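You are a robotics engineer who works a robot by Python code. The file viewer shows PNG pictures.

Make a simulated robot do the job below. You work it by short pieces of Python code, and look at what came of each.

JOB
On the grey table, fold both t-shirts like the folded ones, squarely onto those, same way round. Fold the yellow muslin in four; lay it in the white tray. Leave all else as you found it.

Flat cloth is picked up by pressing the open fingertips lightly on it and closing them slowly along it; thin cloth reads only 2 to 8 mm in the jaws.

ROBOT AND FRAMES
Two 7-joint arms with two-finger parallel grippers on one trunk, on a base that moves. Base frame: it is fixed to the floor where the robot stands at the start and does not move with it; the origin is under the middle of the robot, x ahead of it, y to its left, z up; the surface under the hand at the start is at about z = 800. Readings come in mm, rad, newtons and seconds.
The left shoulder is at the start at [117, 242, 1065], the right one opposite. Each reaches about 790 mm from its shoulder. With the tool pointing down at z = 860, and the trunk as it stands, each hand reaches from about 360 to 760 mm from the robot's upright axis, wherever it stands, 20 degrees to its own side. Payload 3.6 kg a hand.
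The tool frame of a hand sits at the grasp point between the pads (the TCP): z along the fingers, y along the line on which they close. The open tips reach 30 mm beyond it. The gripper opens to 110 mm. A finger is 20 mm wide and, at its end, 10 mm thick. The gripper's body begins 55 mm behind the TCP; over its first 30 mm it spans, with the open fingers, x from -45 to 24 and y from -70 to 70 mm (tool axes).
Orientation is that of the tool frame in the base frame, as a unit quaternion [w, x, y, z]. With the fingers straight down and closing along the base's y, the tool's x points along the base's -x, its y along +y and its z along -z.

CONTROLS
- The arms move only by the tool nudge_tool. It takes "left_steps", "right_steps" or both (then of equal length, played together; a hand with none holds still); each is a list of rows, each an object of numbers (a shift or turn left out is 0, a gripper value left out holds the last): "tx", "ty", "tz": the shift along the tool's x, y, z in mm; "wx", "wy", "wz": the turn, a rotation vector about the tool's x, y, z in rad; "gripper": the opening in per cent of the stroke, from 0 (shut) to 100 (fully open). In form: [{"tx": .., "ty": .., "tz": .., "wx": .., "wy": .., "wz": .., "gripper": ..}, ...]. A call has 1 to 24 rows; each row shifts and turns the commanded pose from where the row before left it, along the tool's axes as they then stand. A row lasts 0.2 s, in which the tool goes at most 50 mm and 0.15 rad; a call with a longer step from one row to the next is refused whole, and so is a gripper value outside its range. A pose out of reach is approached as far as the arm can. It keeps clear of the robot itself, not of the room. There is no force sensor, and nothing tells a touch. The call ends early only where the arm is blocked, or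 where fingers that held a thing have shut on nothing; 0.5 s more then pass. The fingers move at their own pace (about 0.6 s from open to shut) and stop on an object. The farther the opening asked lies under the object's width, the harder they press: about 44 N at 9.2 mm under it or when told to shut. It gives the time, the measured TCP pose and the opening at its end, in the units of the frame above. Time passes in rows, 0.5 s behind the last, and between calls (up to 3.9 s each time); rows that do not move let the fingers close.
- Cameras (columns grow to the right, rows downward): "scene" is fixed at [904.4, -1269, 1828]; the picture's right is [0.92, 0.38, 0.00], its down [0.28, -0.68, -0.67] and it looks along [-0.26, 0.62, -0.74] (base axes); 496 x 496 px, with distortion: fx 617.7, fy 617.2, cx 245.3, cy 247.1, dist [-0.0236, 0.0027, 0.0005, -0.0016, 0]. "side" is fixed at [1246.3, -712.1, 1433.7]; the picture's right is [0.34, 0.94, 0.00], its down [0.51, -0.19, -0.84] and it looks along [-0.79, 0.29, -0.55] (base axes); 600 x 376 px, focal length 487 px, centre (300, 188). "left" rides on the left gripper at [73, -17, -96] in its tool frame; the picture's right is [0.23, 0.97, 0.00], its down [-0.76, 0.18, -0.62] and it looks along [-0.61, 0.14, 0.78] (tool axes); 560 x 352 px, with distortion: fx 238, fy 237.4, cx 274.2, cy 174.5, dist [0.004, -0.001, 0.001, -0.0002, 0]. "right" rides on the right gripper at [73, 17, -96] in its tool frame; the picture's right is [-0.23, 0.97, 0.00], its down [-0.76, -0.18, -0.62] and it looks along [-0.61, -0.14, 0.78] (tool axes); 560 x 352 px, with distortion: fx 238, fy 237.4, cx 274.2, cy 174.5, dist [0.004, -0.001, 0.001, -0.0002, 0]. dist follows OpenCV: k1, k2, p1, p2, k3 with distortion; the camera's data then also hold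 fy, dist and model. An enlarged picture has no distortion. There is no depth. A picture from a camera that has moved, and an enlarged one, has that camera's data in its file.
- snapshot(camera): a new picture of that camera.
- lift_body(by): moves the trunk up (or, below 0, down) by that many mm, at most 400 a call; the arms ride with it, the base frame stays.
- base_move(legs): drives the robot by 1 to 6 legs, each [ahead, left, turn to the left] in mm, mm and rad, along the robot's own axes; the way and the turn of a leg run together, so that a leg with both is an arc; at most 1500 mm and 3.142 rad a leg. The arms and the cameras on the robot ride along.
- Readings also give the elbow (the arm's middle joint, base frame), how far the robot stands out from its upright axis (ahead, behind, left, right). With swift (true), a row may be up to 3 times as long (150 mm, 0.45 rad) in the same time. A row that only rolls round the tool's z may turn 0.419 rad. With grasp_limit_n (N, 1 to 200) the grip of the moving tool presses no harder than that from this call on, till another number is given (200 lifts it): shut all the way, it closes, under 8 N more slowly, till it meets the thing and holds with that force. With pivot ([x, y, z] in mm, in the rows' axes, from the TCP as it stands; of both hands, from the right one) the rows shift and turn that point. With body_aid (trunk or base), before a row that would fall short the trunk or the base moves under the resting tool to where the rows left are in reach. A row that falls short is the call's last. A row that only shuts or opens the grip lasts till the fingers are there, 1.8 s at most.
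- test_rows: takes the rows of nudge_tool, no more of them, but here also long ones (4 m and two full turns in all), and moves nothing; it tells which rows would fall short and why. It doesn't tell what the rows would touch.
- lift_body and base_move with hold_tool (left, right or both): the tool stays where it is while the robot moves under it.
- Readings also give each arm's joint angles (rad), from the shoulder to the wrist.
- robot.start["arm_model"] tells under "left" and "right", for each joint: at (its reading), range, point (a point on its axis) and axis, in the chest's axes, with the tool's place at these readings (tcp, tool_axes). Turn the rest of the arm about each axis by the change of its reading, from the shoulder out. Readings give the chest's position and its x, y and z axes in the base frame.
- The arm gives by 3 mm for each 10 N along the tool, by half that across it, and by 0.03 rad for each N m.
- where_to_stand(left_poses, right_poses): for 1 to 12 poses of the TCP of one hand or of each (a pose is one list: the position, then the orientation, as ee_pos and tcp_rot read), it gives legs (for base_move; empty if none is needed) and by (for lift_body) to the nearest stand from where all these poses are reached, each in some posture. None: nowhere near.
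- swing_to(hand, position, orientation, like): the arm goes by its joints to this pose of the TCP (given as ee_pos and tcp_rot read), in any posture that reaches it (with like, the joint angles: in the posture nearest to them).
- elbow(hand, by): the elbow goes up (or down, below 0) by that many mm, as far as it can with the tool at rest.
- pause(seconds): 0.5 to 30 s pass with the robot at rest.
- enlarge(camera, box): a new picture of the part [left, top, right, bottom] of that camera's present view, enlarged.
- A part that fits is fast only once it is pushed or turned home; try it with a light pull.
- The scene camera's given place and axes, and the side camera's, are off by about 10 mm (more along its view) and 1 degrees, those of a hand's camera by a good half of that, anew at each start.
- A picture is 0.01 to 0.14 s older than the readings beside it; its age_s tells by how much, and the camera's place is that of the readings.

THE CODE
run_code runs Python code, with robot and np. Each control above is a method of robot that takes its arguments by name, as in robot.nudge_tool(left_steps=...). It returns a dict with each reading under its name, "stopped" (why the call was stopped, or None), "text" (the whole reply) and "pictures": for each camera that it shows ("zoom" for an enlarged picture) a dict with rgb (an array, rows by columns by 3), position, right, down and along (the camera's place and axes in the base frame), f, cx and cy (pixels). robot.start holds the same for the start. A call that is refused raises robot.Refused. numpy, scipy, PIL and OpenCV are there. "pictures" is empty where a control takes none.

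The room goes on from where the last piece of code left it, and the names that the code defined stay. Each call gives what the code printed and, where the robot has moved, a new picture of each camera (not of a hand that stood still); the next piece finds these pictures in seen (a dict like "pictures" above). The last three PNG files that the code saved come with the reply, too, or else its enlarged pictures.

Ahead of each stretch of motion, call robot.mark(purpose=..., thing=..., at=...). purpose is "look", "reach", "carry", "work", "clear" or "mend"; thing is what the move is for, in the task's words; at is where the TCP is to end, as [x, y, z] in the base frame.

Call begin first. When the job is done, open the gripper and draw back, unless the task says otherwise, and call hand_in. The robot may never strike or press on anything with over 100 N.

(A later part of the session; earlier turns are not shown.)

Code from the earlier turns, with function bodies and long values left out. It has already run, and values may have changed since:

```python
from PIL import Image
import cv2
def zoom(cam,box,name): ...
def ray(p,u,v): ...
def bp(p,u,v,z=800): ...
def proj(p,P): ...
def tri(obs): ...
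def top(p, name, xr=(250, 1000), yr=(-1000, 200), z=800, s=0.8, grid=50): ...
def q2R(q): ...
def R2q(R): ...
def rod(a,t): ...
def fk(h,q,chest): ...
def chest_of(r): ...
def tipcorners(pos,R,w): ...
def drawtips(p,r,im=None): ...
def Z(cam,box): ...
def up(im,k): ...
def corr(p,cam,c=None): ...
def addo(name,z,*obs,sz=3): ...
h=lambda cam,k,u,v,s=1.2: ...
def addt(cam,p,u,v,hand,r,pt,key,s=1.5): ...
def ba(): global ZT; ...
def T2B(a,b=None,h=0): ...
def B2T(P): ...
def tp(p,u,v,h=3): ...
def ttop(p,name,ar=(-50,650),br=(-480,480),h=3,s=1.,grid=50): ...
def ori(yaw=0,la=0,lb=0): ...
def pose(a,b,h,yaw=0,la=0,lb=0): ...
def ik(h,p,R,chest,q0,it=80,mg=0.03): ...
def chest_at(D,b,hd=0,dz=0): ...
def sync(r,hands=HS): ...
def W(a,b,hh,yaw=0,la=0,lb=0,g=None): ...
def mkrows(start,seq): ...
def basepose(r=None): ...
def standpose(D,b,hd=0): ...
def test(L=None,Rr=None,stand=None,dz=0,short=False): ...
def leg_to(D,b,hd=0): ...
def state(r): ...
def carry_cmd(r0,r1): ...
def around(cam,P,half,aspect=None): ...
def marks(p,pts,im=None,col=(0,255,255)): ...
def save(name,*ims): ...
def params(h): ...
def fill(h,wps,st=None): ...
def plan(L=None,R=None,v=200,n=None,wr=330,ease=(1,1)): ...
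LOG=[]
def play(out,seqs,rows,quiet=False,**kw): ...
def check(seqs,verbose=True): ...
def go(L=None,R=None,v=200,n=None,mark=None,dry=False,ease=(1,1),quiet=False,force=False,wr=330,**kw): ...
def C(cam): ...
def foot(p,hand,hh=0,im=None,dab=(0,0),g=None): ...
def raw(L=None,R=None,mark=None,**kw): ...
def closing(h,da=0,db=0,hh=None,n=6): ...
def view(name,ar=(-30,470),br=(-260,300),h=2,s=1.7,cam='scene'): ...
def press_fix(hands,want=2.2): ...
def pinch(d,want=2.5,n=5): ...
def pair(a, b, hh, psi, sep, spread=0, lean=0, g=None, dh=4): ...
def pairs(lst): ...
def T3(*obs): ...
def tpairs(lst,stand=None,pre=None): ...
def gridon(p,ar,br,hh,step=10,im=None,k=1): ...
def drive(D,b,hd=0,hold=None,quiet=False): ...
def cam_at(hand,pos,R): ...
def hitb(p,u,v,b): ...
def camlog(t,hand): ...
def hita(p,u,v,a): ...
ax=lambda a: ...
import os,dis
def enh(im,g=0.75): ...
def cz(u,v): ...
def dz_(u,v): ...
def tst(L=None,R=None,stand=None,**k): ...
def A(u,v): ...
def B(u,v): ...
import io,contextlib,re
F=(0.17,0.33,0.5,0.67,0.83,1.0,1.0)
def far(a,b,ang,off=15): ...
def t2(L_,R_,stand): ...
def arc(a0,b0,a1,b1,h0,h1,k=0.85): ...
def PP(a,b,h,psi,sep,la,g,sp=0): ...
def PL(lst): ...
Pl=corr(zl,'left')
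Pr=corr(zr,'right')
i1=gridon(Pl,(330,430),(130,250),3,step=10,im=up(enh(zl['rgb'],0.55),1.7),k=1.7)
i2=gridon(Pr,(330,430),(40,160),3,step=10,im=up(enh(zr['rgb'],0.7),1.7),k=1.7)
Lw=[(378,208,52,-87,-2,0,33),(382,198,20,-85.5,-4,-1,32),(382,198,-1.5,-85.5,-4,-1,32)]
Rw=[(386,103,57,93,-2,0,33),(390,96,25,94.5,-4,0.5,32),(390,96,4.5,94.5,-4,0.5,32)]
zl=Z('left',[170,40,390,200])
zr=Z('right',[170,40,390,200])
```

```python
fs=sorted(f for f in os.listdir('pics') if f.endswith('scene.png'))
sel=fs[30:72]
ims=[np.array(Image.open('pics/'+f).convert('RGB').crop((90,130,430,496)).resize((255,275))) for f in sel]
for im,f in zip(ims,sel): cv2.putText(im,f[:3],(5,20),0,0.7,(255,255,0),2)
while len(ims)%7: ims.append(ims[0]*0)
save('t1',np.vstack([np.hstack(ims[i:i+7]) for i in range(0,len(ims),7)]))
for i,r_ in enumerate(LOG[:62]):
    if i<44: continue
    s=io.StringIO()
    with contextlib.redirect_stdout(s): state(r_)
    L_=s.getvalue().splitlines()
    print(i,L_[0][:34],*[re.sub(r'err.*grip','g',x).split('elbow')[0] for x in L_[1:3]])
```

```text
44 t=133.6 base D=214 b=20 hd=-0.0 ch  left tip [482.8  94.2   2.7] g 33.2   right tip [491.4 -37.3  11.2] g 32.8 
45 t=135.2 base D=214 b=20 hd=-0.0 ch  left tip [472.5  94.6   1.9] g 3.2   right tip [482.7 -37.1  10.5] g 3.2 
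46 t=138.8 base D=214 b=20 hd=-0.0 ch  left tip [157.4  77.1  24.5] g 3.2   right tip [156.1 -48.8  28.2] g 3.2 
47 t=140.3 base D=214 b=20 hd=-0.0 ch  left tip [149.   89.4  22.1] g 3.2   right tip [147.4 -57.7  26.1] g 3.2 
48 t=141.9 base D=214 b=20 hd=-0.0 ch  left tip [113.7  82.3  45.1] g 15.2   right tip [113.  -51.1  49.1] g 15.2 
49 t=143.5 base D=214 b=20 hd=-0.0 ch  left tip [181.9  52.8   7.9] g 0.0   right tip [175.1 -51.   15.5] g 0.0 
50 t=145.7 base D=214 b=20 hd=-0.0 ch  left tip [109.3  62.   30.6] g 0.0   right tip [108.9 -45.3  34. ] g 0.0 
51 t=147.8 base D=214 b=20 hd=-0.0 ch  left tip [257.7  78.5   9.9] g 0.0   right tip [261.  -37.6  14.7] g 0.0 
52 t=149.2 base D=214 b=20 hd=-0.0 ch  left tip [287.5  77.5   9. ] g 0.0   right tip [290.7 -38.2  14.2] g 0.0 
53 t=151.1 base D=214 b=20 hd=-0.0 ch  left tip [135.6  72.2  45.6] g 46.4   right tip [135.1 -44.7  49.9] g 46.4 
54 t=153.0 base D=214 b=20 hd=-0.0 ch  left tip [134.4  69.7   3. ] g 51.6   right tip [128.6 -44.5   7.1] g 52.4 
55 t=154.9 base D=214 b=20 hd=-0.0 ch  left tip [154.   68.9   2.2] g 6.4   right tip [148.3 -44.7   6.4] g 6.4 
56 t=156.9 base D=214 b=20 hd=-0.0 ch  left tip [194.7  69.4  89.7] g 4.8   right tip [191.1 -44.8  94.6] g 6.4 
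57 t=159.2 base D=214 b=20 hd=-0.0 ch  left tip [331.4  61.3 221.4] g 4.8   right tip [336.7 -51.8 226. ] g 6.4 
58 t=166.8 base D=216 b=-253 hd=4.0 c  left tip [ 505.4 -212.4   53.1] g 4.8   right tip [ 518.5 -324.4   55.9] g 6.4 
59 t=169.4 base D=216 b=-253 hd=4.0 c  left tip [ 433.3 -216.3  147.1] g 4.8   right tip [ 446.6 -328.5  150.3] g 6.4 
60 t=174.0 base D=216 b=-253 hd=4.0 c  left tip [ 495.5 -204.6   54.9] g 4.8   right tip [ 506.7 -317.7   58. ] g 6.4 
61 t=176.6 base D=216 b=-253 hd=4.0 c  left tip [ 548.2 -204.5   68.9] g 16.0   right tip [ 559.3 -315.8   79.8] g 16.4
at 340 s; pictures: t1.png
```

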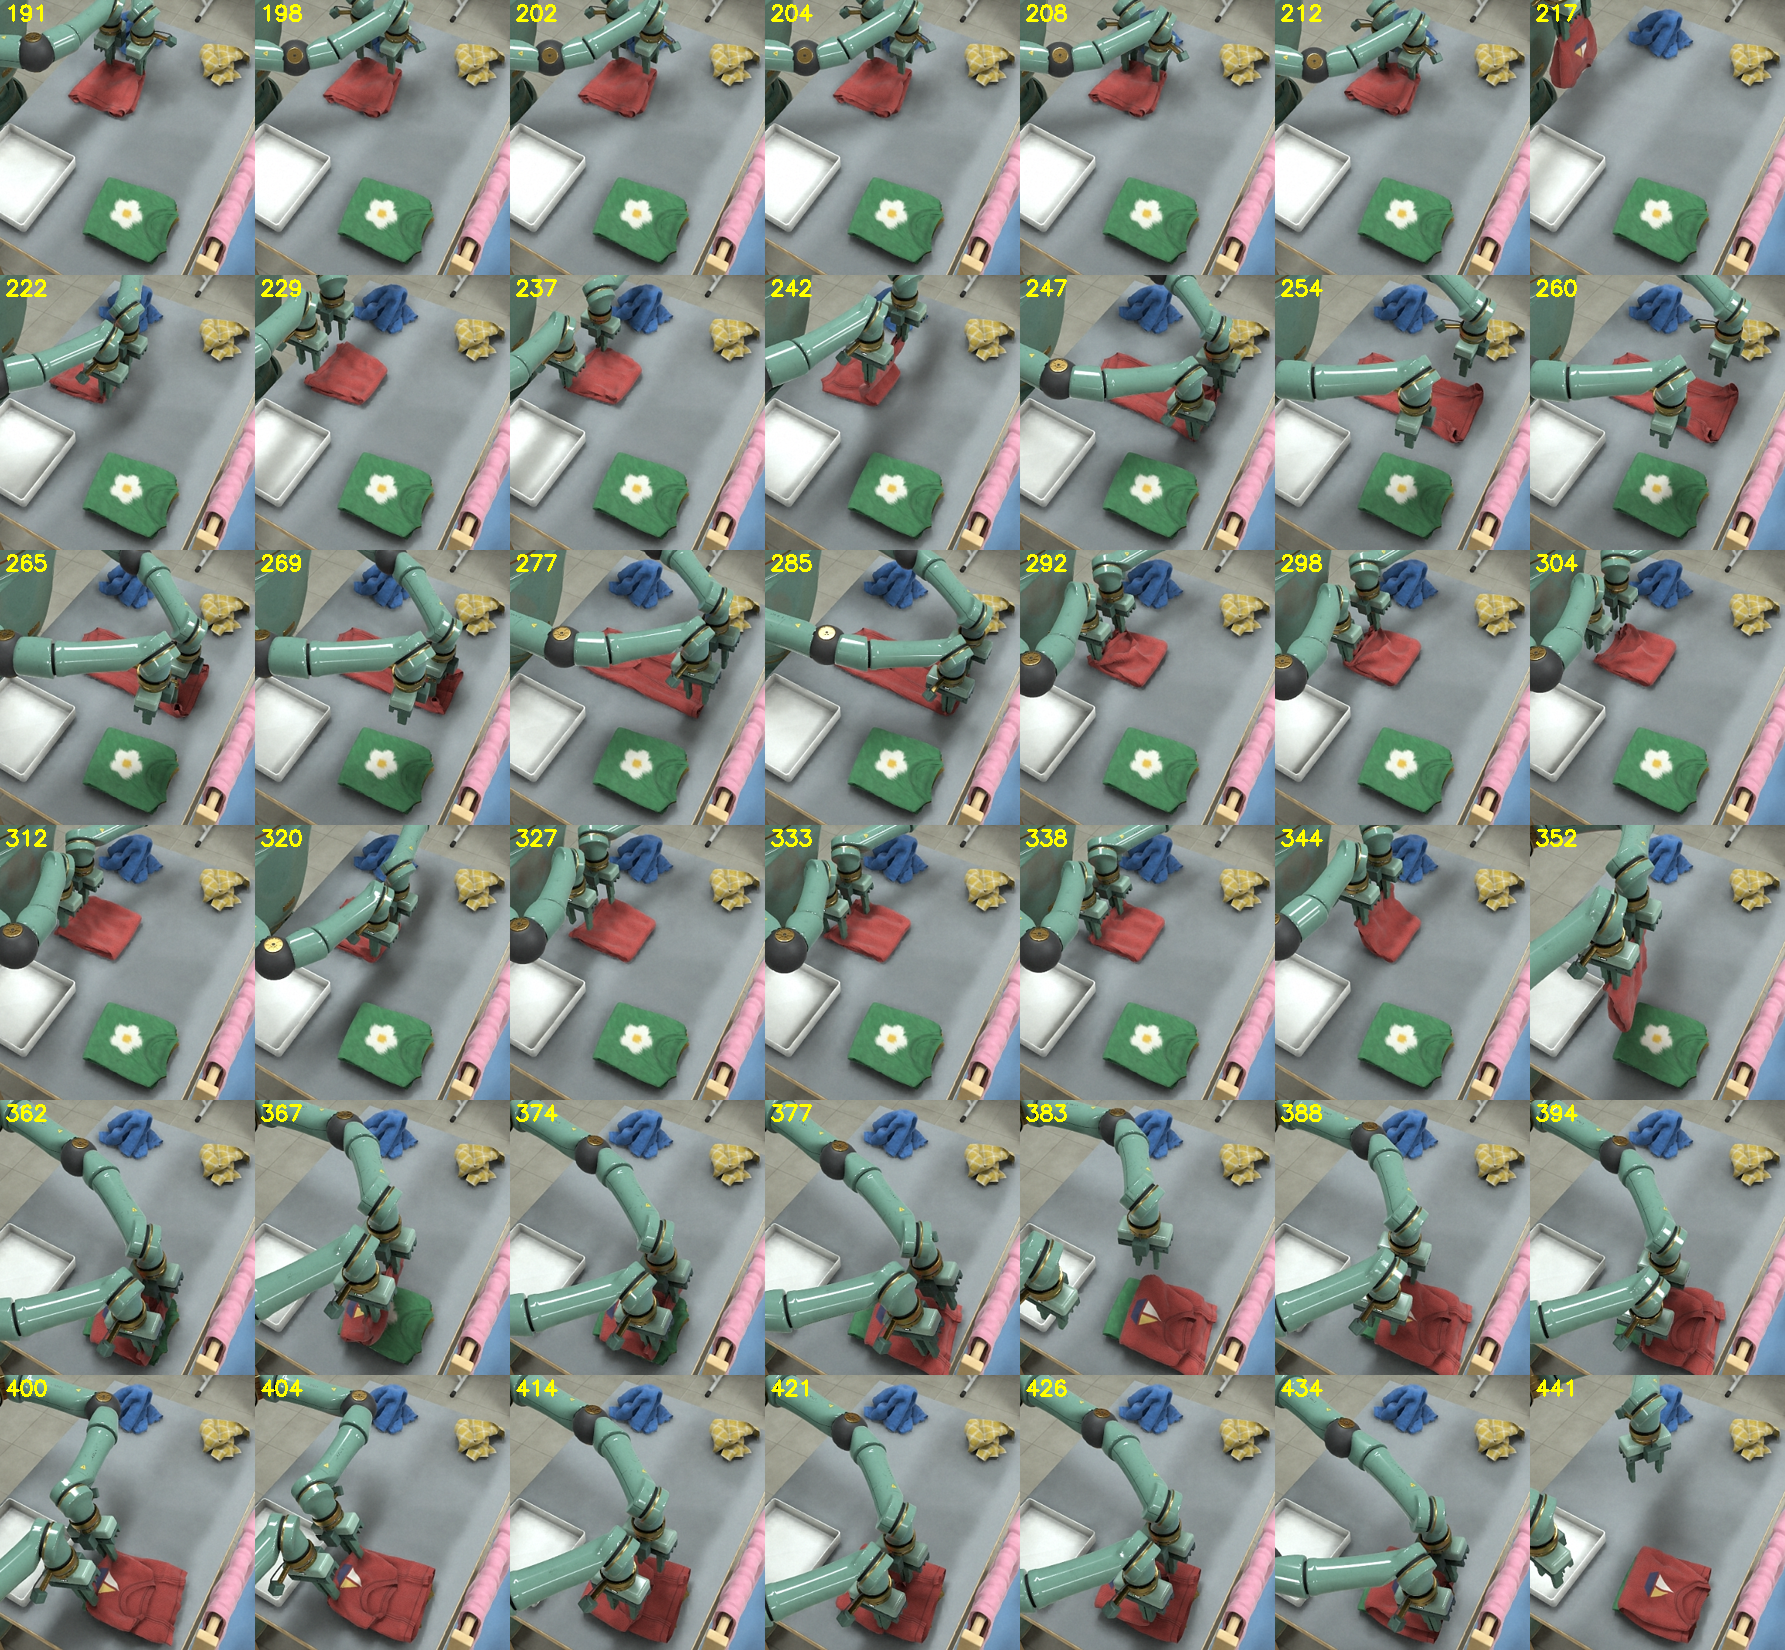

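```python
L_,R_=PL([(384,147,22,4.4,102,-4,32),(340,143,75,4,104,-2,30),(200,126,105,3,106,0,28),(80,112,85,2,104,2,26),(41,108,48,1,103,3,26)])
r=go(L=L_,R=R_,v=230,mark=('reach','blue t-shirt collar','left'))
zl=Z('left',[130,10,430,220]); zr=Z('right',[130,10,430,220]);Pl=corr(zl,'left');Pr=corr(zr,'right')
i1=gridon(Pl,(0,110),(90,220),3,step=10,im=up(enh(zl['rgb'],0.55),1.7),k=1.7)
i2=gridon(Pr,(0,110),(10,130),3,step=10,im=up(enh(zr['rgb'],0.7),1.7),k=1.7)
save('z2',i1,i2)
view('t1',ar=(-30,470),br=(-140,360),s=2,h=4)
zk=Z('side',[265,160,435,270]); save('z3',up(enh(zk['rgb'],0.6),2.2))
```

```text
11 rows
t=346.5 base D=285 b=123 hd=2.3 chest z=1070
 left tip [ 39.9 159.   47.5] err [-0.1 -0.6 -0.5] rot 0.006 grip 25.2 elbow [129. 428. 236.] q [ 1.74  0.24 -1.48  2.31  2.22 -2.11  1.2 ]
 right tip [41.7 56.  52.8] err [-0.1 -0.4  0.3] rot 0.003 grip 28.0 elbow [ 136. -212.  298.] q [ 1.96  0.45 -1.64  2.47  2.15 -1.81  1.03]
at 347 s; pictures: scene, right, left, side, z2.png, t1.png, z3.png
```

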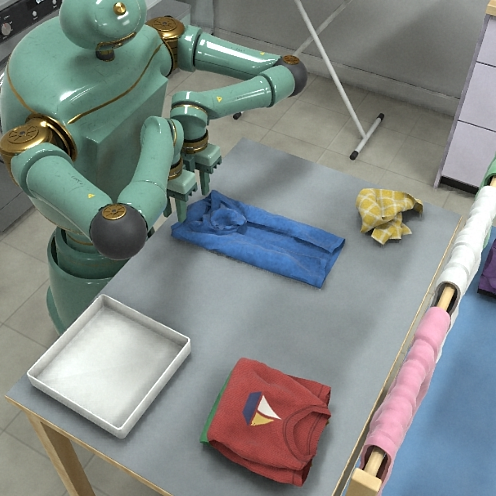

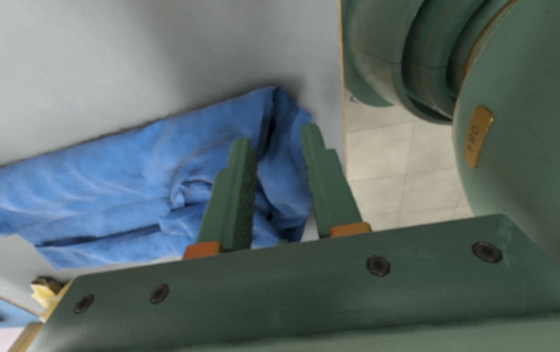

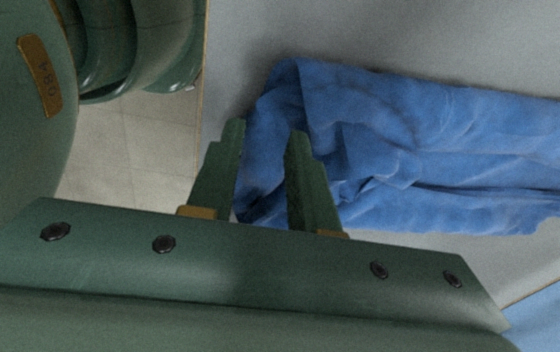

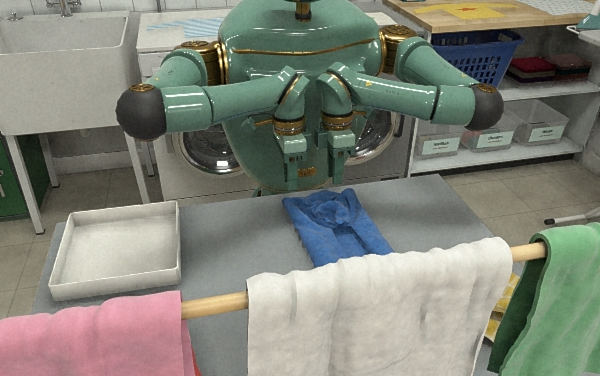

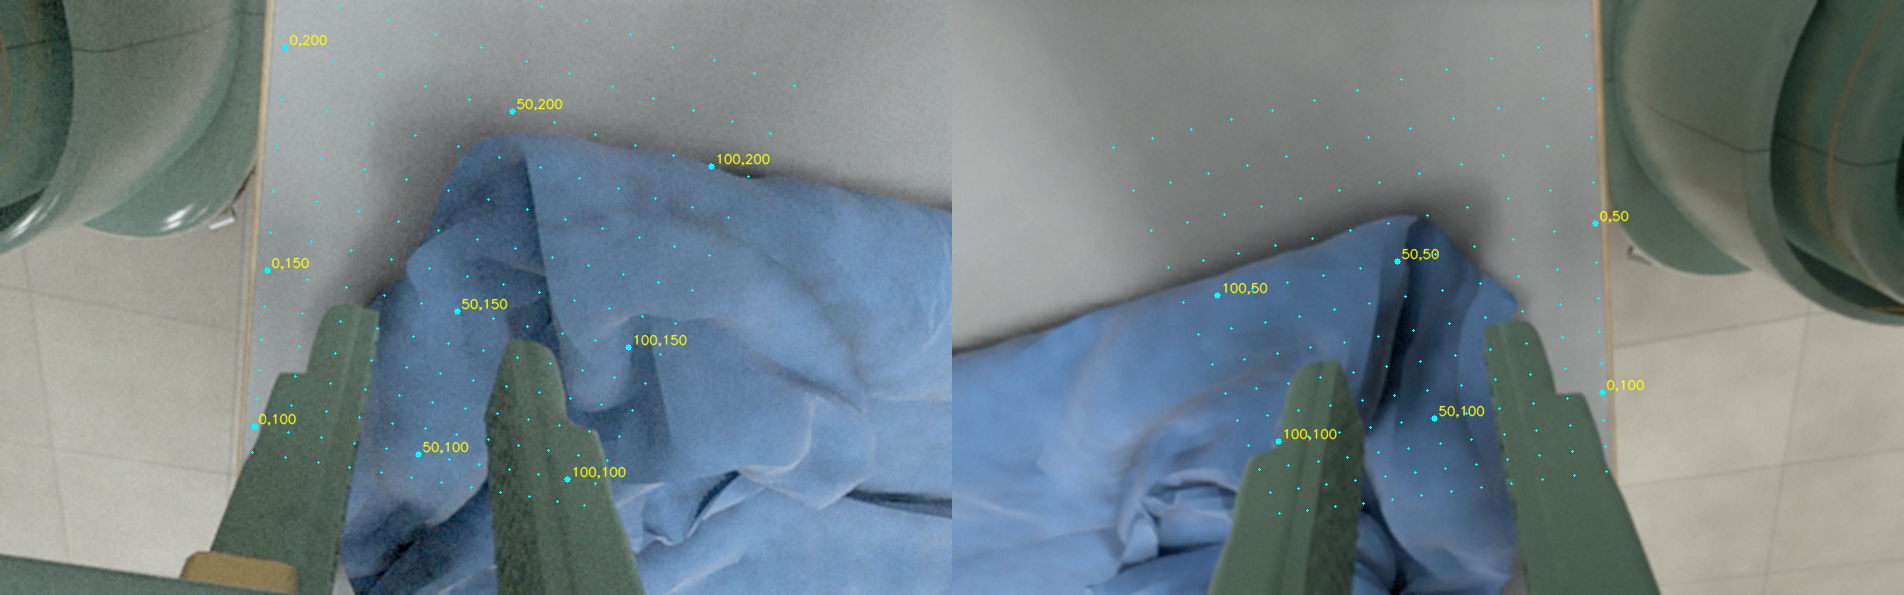

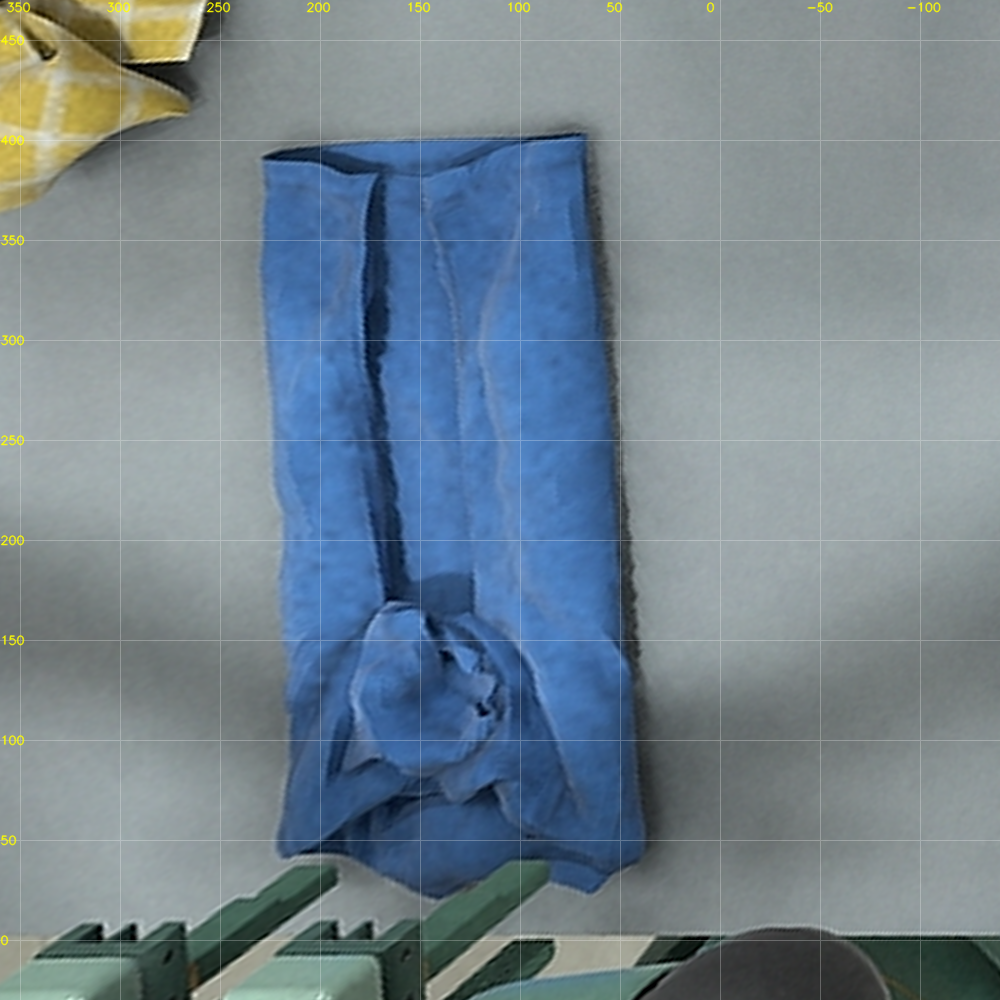

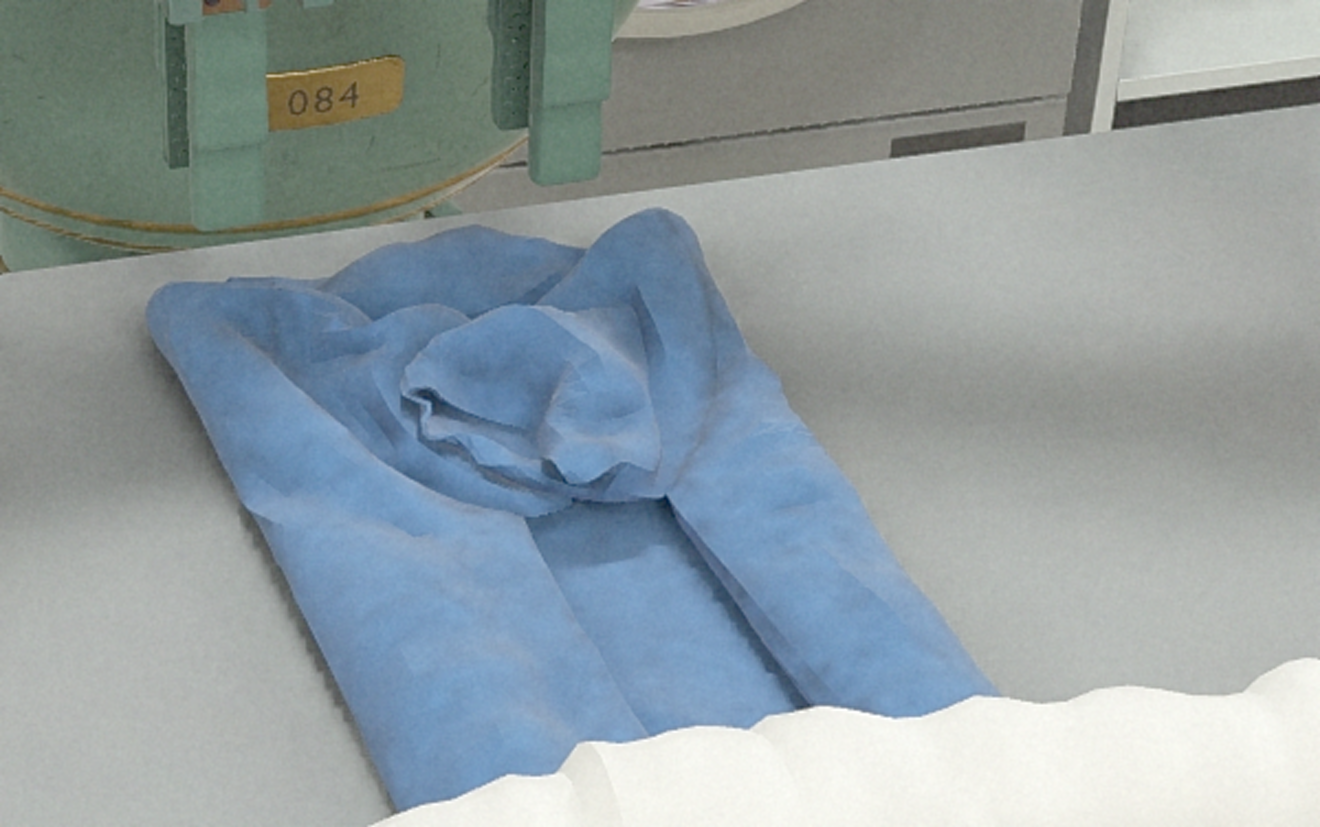

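```python
Lw=[(38,159,22,-94,4,0,29),(39.5,159,-2,-95,4,0,29)]; Rw=[(36,57,27,93,4,0,35),(36.5,57,3.5,95,4,0,35)]
r=go(L=Lw,R=Rw,v=90,mark=('reach','blue t-shirt collar','left'))
zl=Z('left',[170,40,390,200]); zr=Z('right',[170,40,390,200])
save('z2',up(enh(zl['rgb'],0.55),1.6),up(enh(zr['rgb'],0.7),1.6))
```

```text
5 rows
t=347.9 base D=285 b=123 hd=2.3 chest z=1070
 left tip [ 39.9 159.1  -0.2] err [0.4 0.1 1.8] rot 0.001 grip 28.0 elbow [120. 430. 187.] q [ 1.58  0.25 -1.55  2.31  2.04 -2.16  1.09]
 right tip [36.3 56.8  4.4] err [-0.2 -0.2  0.9] rot 0.000 grip 34.0 elbow [ 140. -206.  257.] q [ 1.83  0.43 -1.74  2.48  1.93 -1.82  1.02]
at 348 s; pictures: scene, right, left, side, z2.png
```

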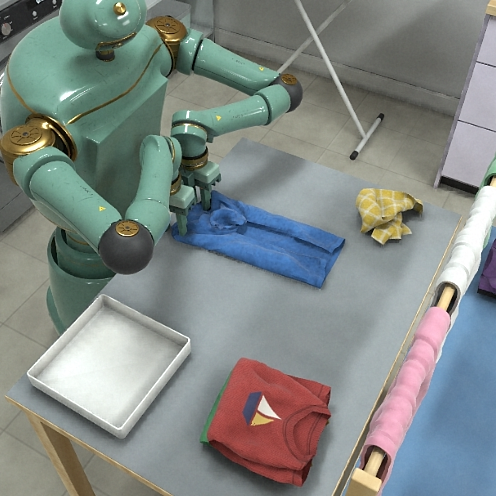

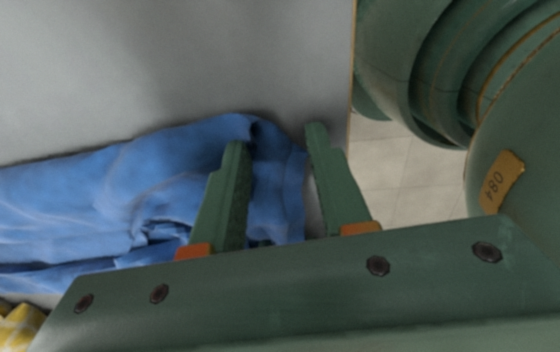

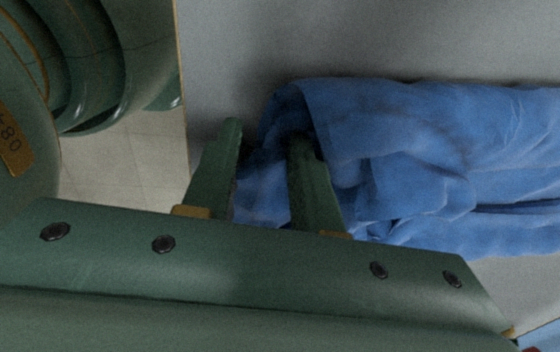

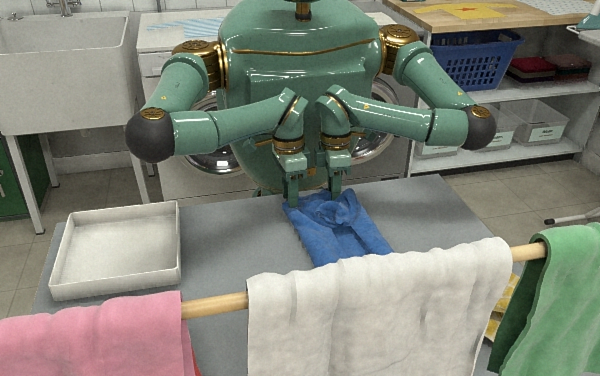

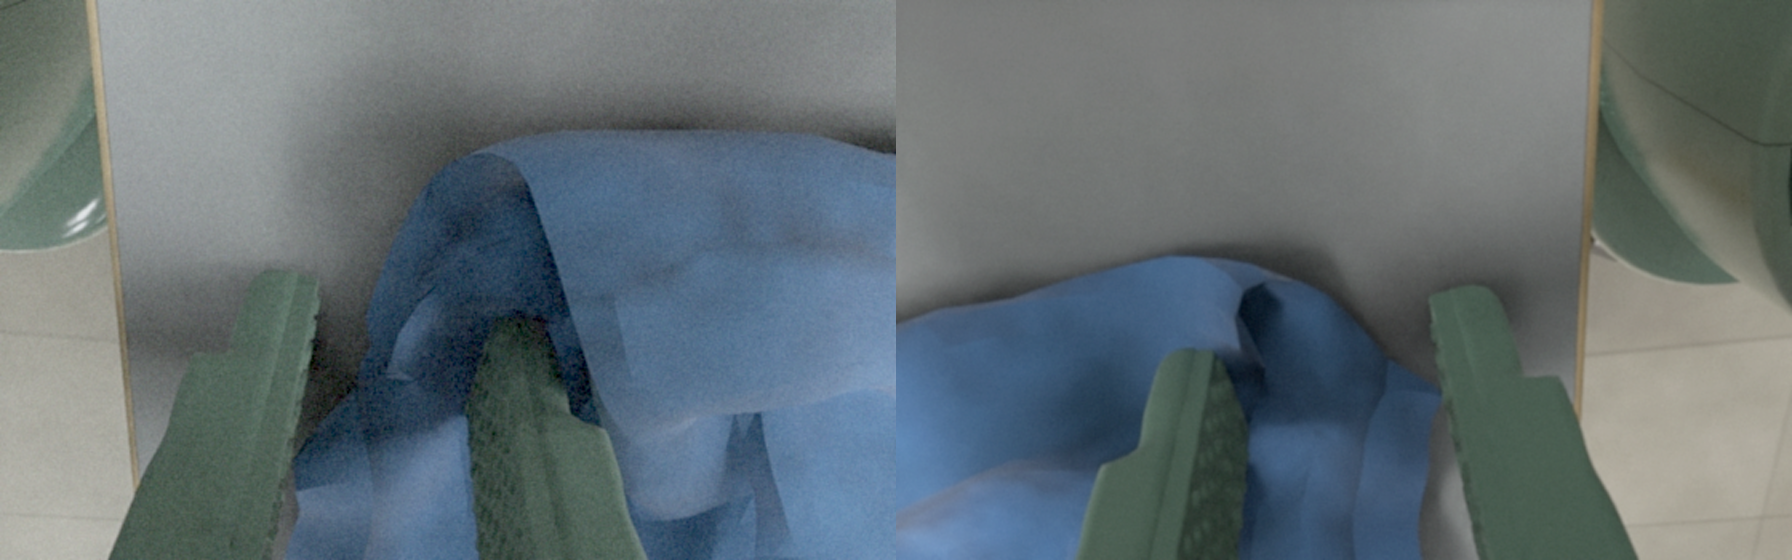

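```python
r=raw(L=[(39.5+11*f,159-1*f,-3.0,-95,4,0,29*(1-f)) for f in F],R=[(36.5+14*f,57-0*f,1.8,95,4,0,35*(1-f)) for f in F],mark=('reach','blue t-shirt collar','left'))
th2=np.radians([15,35,60,85,110,135,155,171]); s2=(1-np.cos(th2))/(1-np.cos(th2[-1])); f2=th2/th2[-1]
lst=[(51+319*s,108+27*s,2+18*f+0.8*160*(np.sin(t)-np.sin(th2[-1])*f),7*f,102,4+14*f,0) for t,s,f in zip(th2,s2,f2)]
L_,R_=PL(lst)
if min(r['left_gripper_width'],r['right_gripper_width'])>1:
    r=go(L=L_,R=R_,v=150,mark=('work','blue t-shirt: fold it in half','left'))
zm=Z('scene',[210,170,370,320]); save('z1',up(enh(zm['rgb'],0.7),2.2))
pl=robot.snapshot(camera='left')['pictures']['left'];pr=robot.snapshot(camera='right')['pictures']['right']
save('z2',gridon(corr(pl,'left'),(200,420),(100,250),5,step=10,im=up(enh(pl['rgb'],0.55),1.75),k=1.75),gridon(corr(pr,'right'),(200,420),(30,160),5,step=10,im=up(enh(pr['rgb'],0.7),1.75),k=1.75))
```

```text
7 rows
t=349.4 base D=285 b=123 hd=2.3 chest z=1071
 left tip [ 4.890e+01  1.577e+02 -1.000e-01] err [-1.5 -0.3  2.9] rot 0.005 grip 2.4 elbow [118. 433. 186.] q [ 1.58  0.26 -1.54  2.28  2.04 -2.15  1.05]
 right tip [47.6 57.   4.6] err [-2.8 -0.1  2.8] rot 0.005 grip 2.4 elbow [ 137. -213.  251.] q [ 1.81  0.46 -1.72  2.45  1.94 -1.84  0.96]
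17 rows
t=353.5 base D=285 b=123 hd=2.3 chest z=1071
 left tip [364.5 185.4  19.8] err [ 0.8 -0.3 -0.2] rot 0.005 grip 2.4 elbow [119. 398. 170.] q [ 1.49  0.14 -1.13  1.3   1.53 -2.06  0.18]
 right tip [375.6  84.   24.7] err [-0.5 -0.3  0.3] rot 0.005 grip 2.4 elbow [ 146. -163.  219.] q [ 1.67  0.29 -1.4   1.35  1.68 -1.77 -0.07]
at 354 s; pictures: scene, right, left, side, z1.png, z2.png
```

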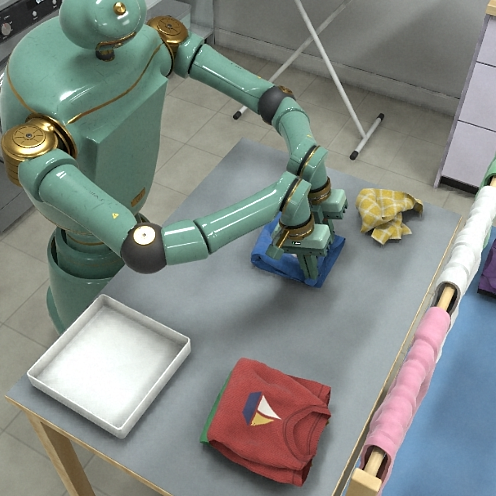

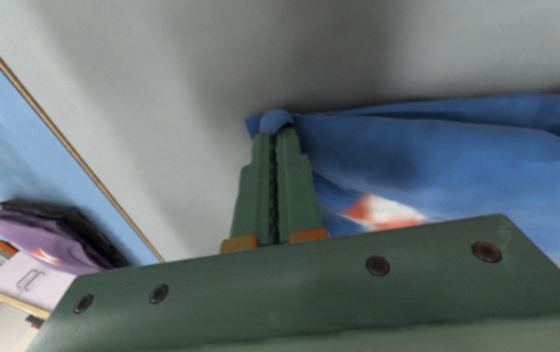

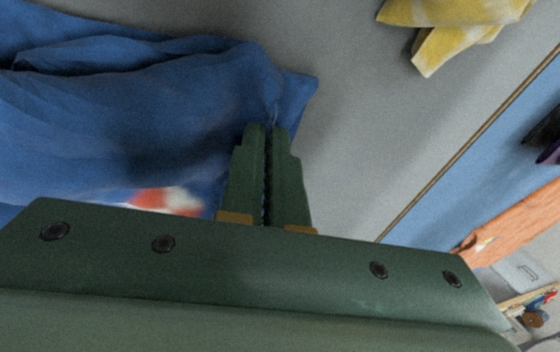

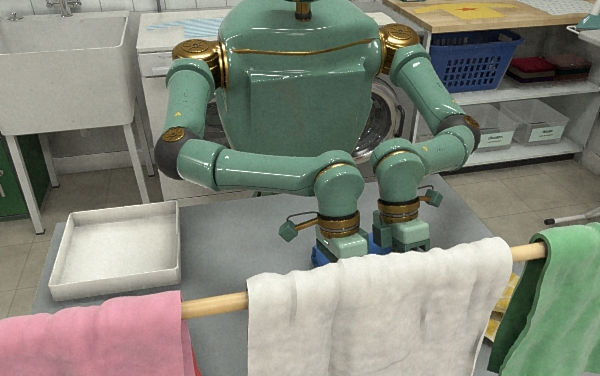

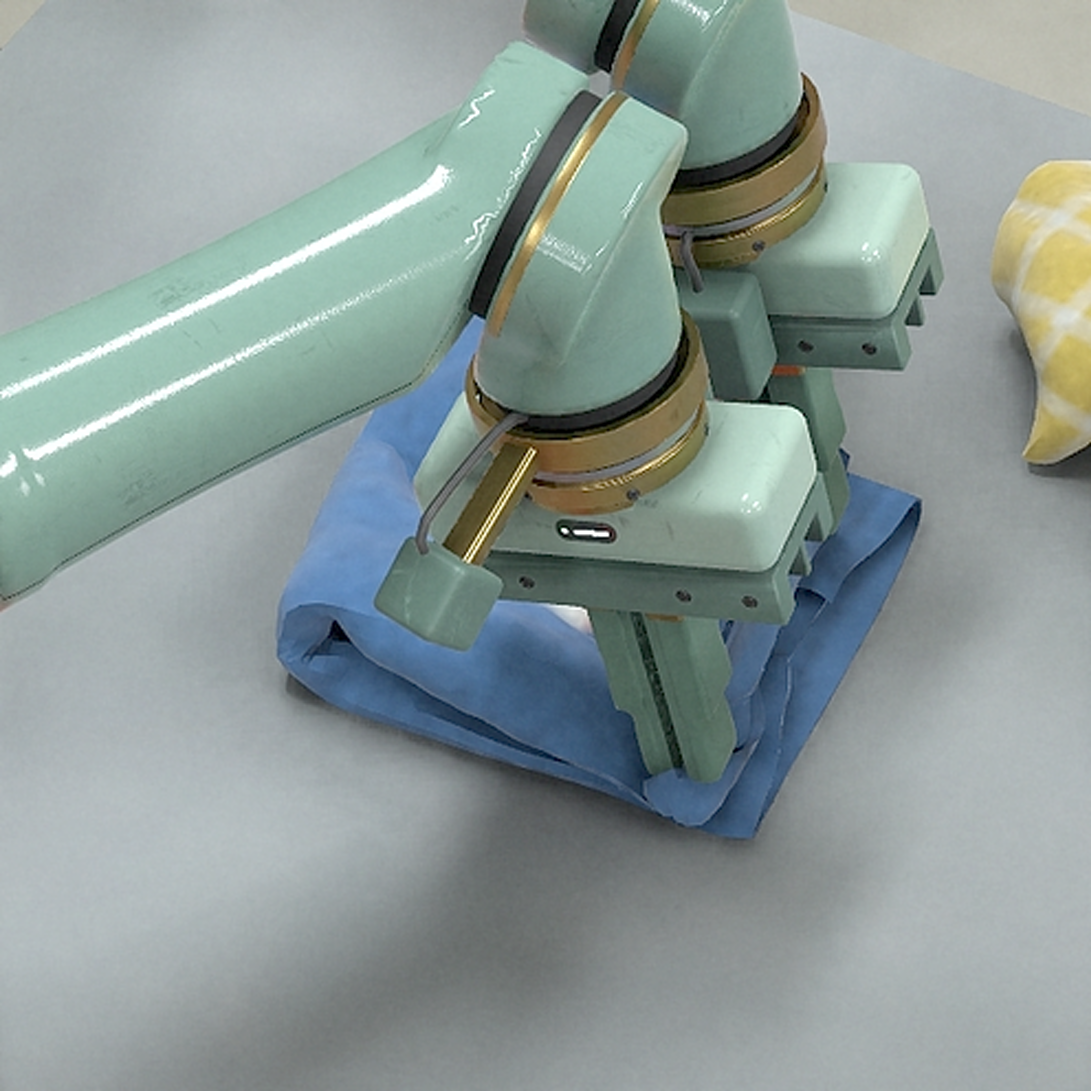

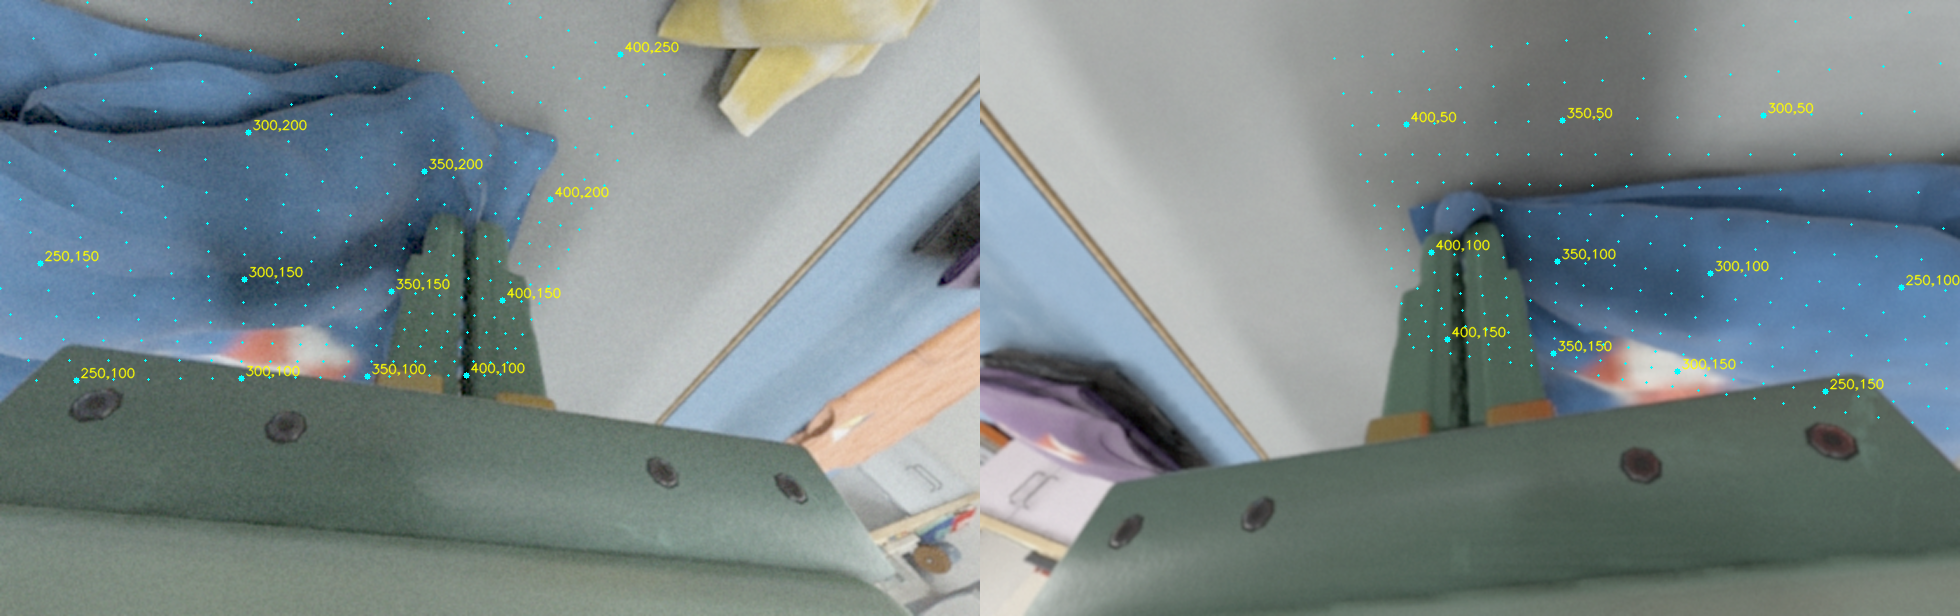

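```python
L_,R_=PL([(379,136,19,7,102,18,18),(398,138,21,7,102,18,20),(412,139,32,7,103,18,24),(408,139,70,6,106,12,34),(388,140,110,5,112,6,42)])
r=go(L=L_,R=R_,v=110,mark=('clear','blue t-shirt','left'))
zm=Z('scene',[225,190,365,310]); save('z1',up(enh(zm['rgb'],0.7),2.2))
pl=robot.snapshot(camera='left')['pictures']['left'];pr=robot.snapshot(camera='right')['pictures']['right']
save('z2',gridon(corr(pl,'left'),(200,420),(100,250),5,step=10,im=up(enh(pl['rgb'],0.55),1.75),k=1.75),gridon(corr(pr,'right'),(200,420),(30,160),5,step=10,im=up(enh(pr['rgb'],0.7),1.75),k=1.75))
```

```text
8 rows
t=359.4 base D=285 b=123 hd=2.3 chest z=1071
 left tip [384.  196.3 109.9] err [ 0.7  0.4 -0.1] rot 0.004 grip 40.8 elbow [134. 356. 245.] q [ 1.73 -0.   -1.01  0.87  1.87 -2.32  0.07]
 right tip [392.3  84.  114.1] err [-0.5 -0.2 -0.4] rot 0.004 grip 41.6 elbow [ 153. -103.  278.] q [ 1.86  0.09 -1.31  0.88  2.06 -2.1  -0.14]
at 359 s; pictures: scene, right, left, side, z1.png, z2.png
```

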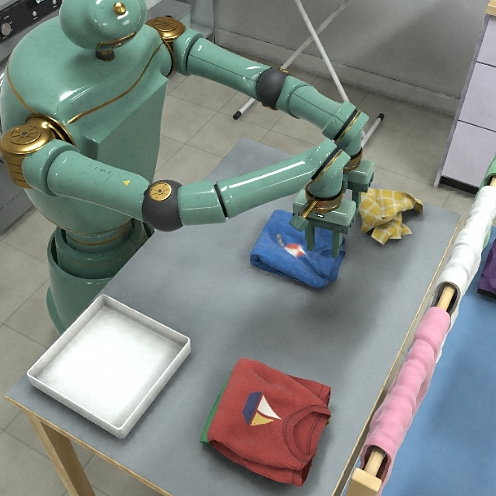

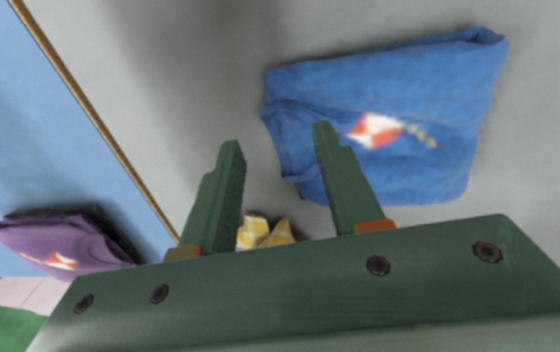

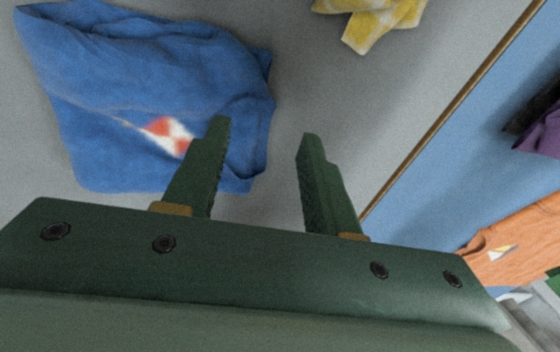

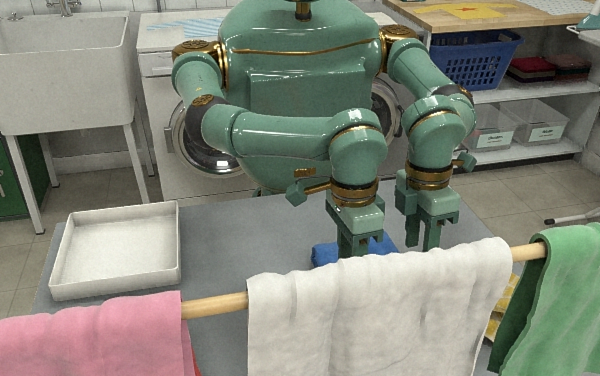

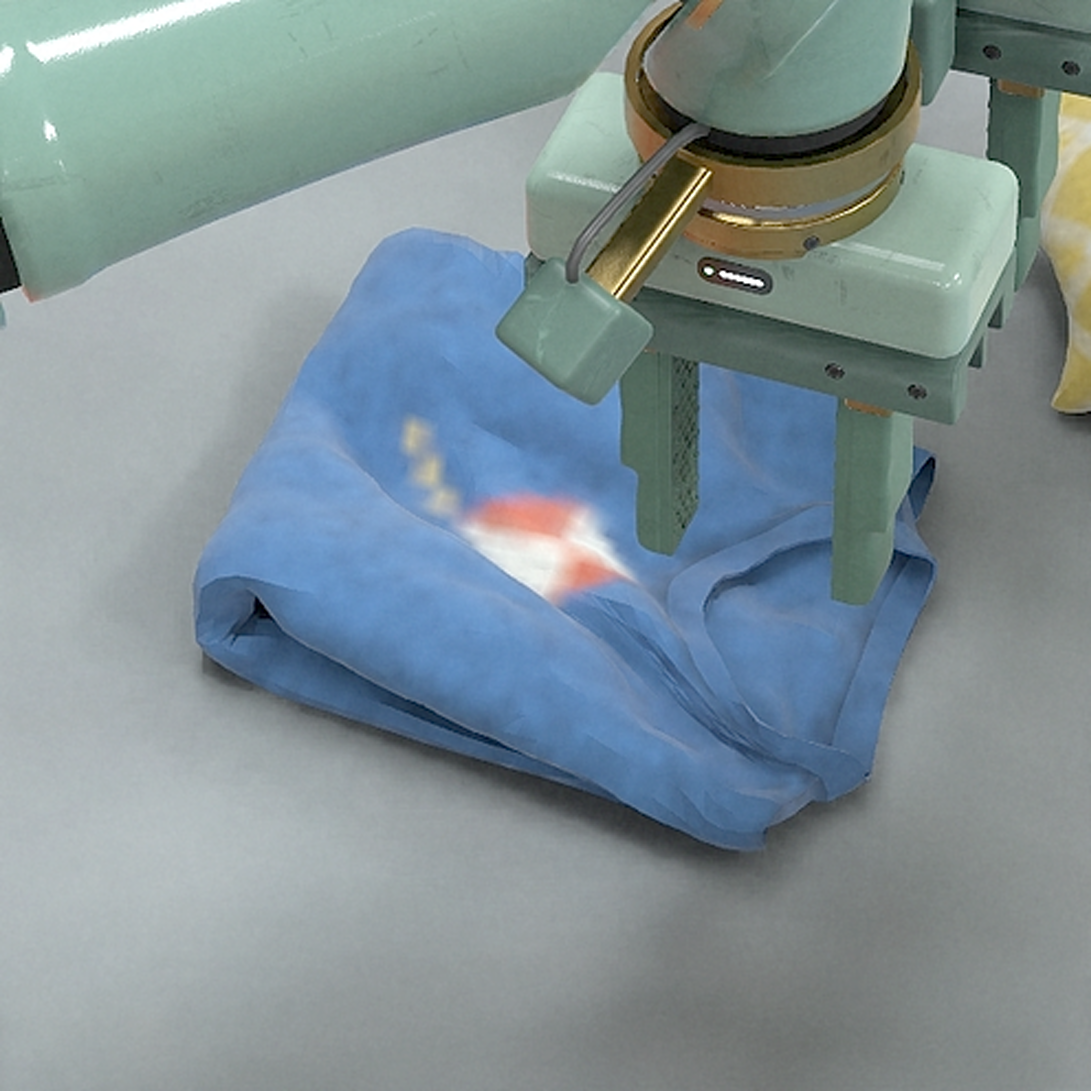

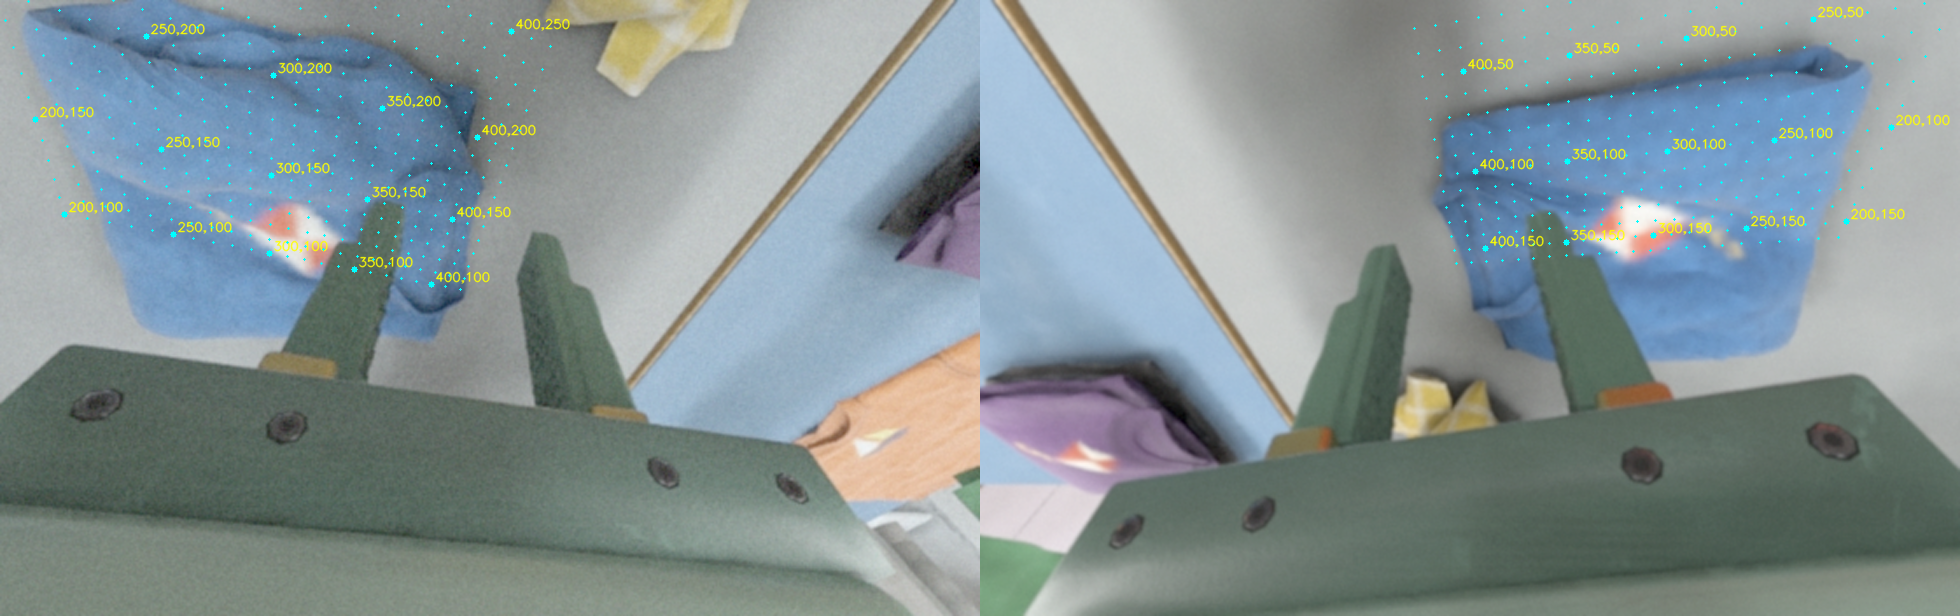

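```python
robot.mark(purpose='reach',thing='folded blue t-shirt',at=[float(x) for x in T2B(np.array([384,196,140.]))])
r=drive(217,120,4,hold='both')
zl=Z('left',[170,20,350,220]); zr=Z('right',[190,40,370,230]);Pl=corr(zl,'left');Pr=corr(zr,'right')
i1=gridon(Pl,(340,420),(140,240),8,step=10,im=up(enh(zl['rgb'],0.55),2.2),k=2.2)
i2=gridon(Pr,(340,430),(50,150),8,step=10,im=up(enh(zr['rgb'],0.7),2.2),k=2.2)
save('z2',i1[:,150:1100],i2[:,150:1100])
view('t1',ar=(170,470),br=(0,300),s=3,h=15)
```

```text
t=361.6 base D=213 b=122 hd=3.9 chest z=1071
 left tip [383.9 197.  110.3] err [0. 0. 0.] rot 0.000 grip 40.8 elbow [191. 412. 235.] q [ 1.7   0.14 -1.13  1.3   2.13 -2.4   0.41]
 right tip [393.2  85.  113.6] err [0. 0. 0.] rot 0.000 grip 41.6 elbow [ 224. -161.  278.] q [ 1.86  0.32 -1.38  1.4   2.19 -2.12  0.2 ]
at 362 s; pictures: scene, side, z2.png, t1.png
```

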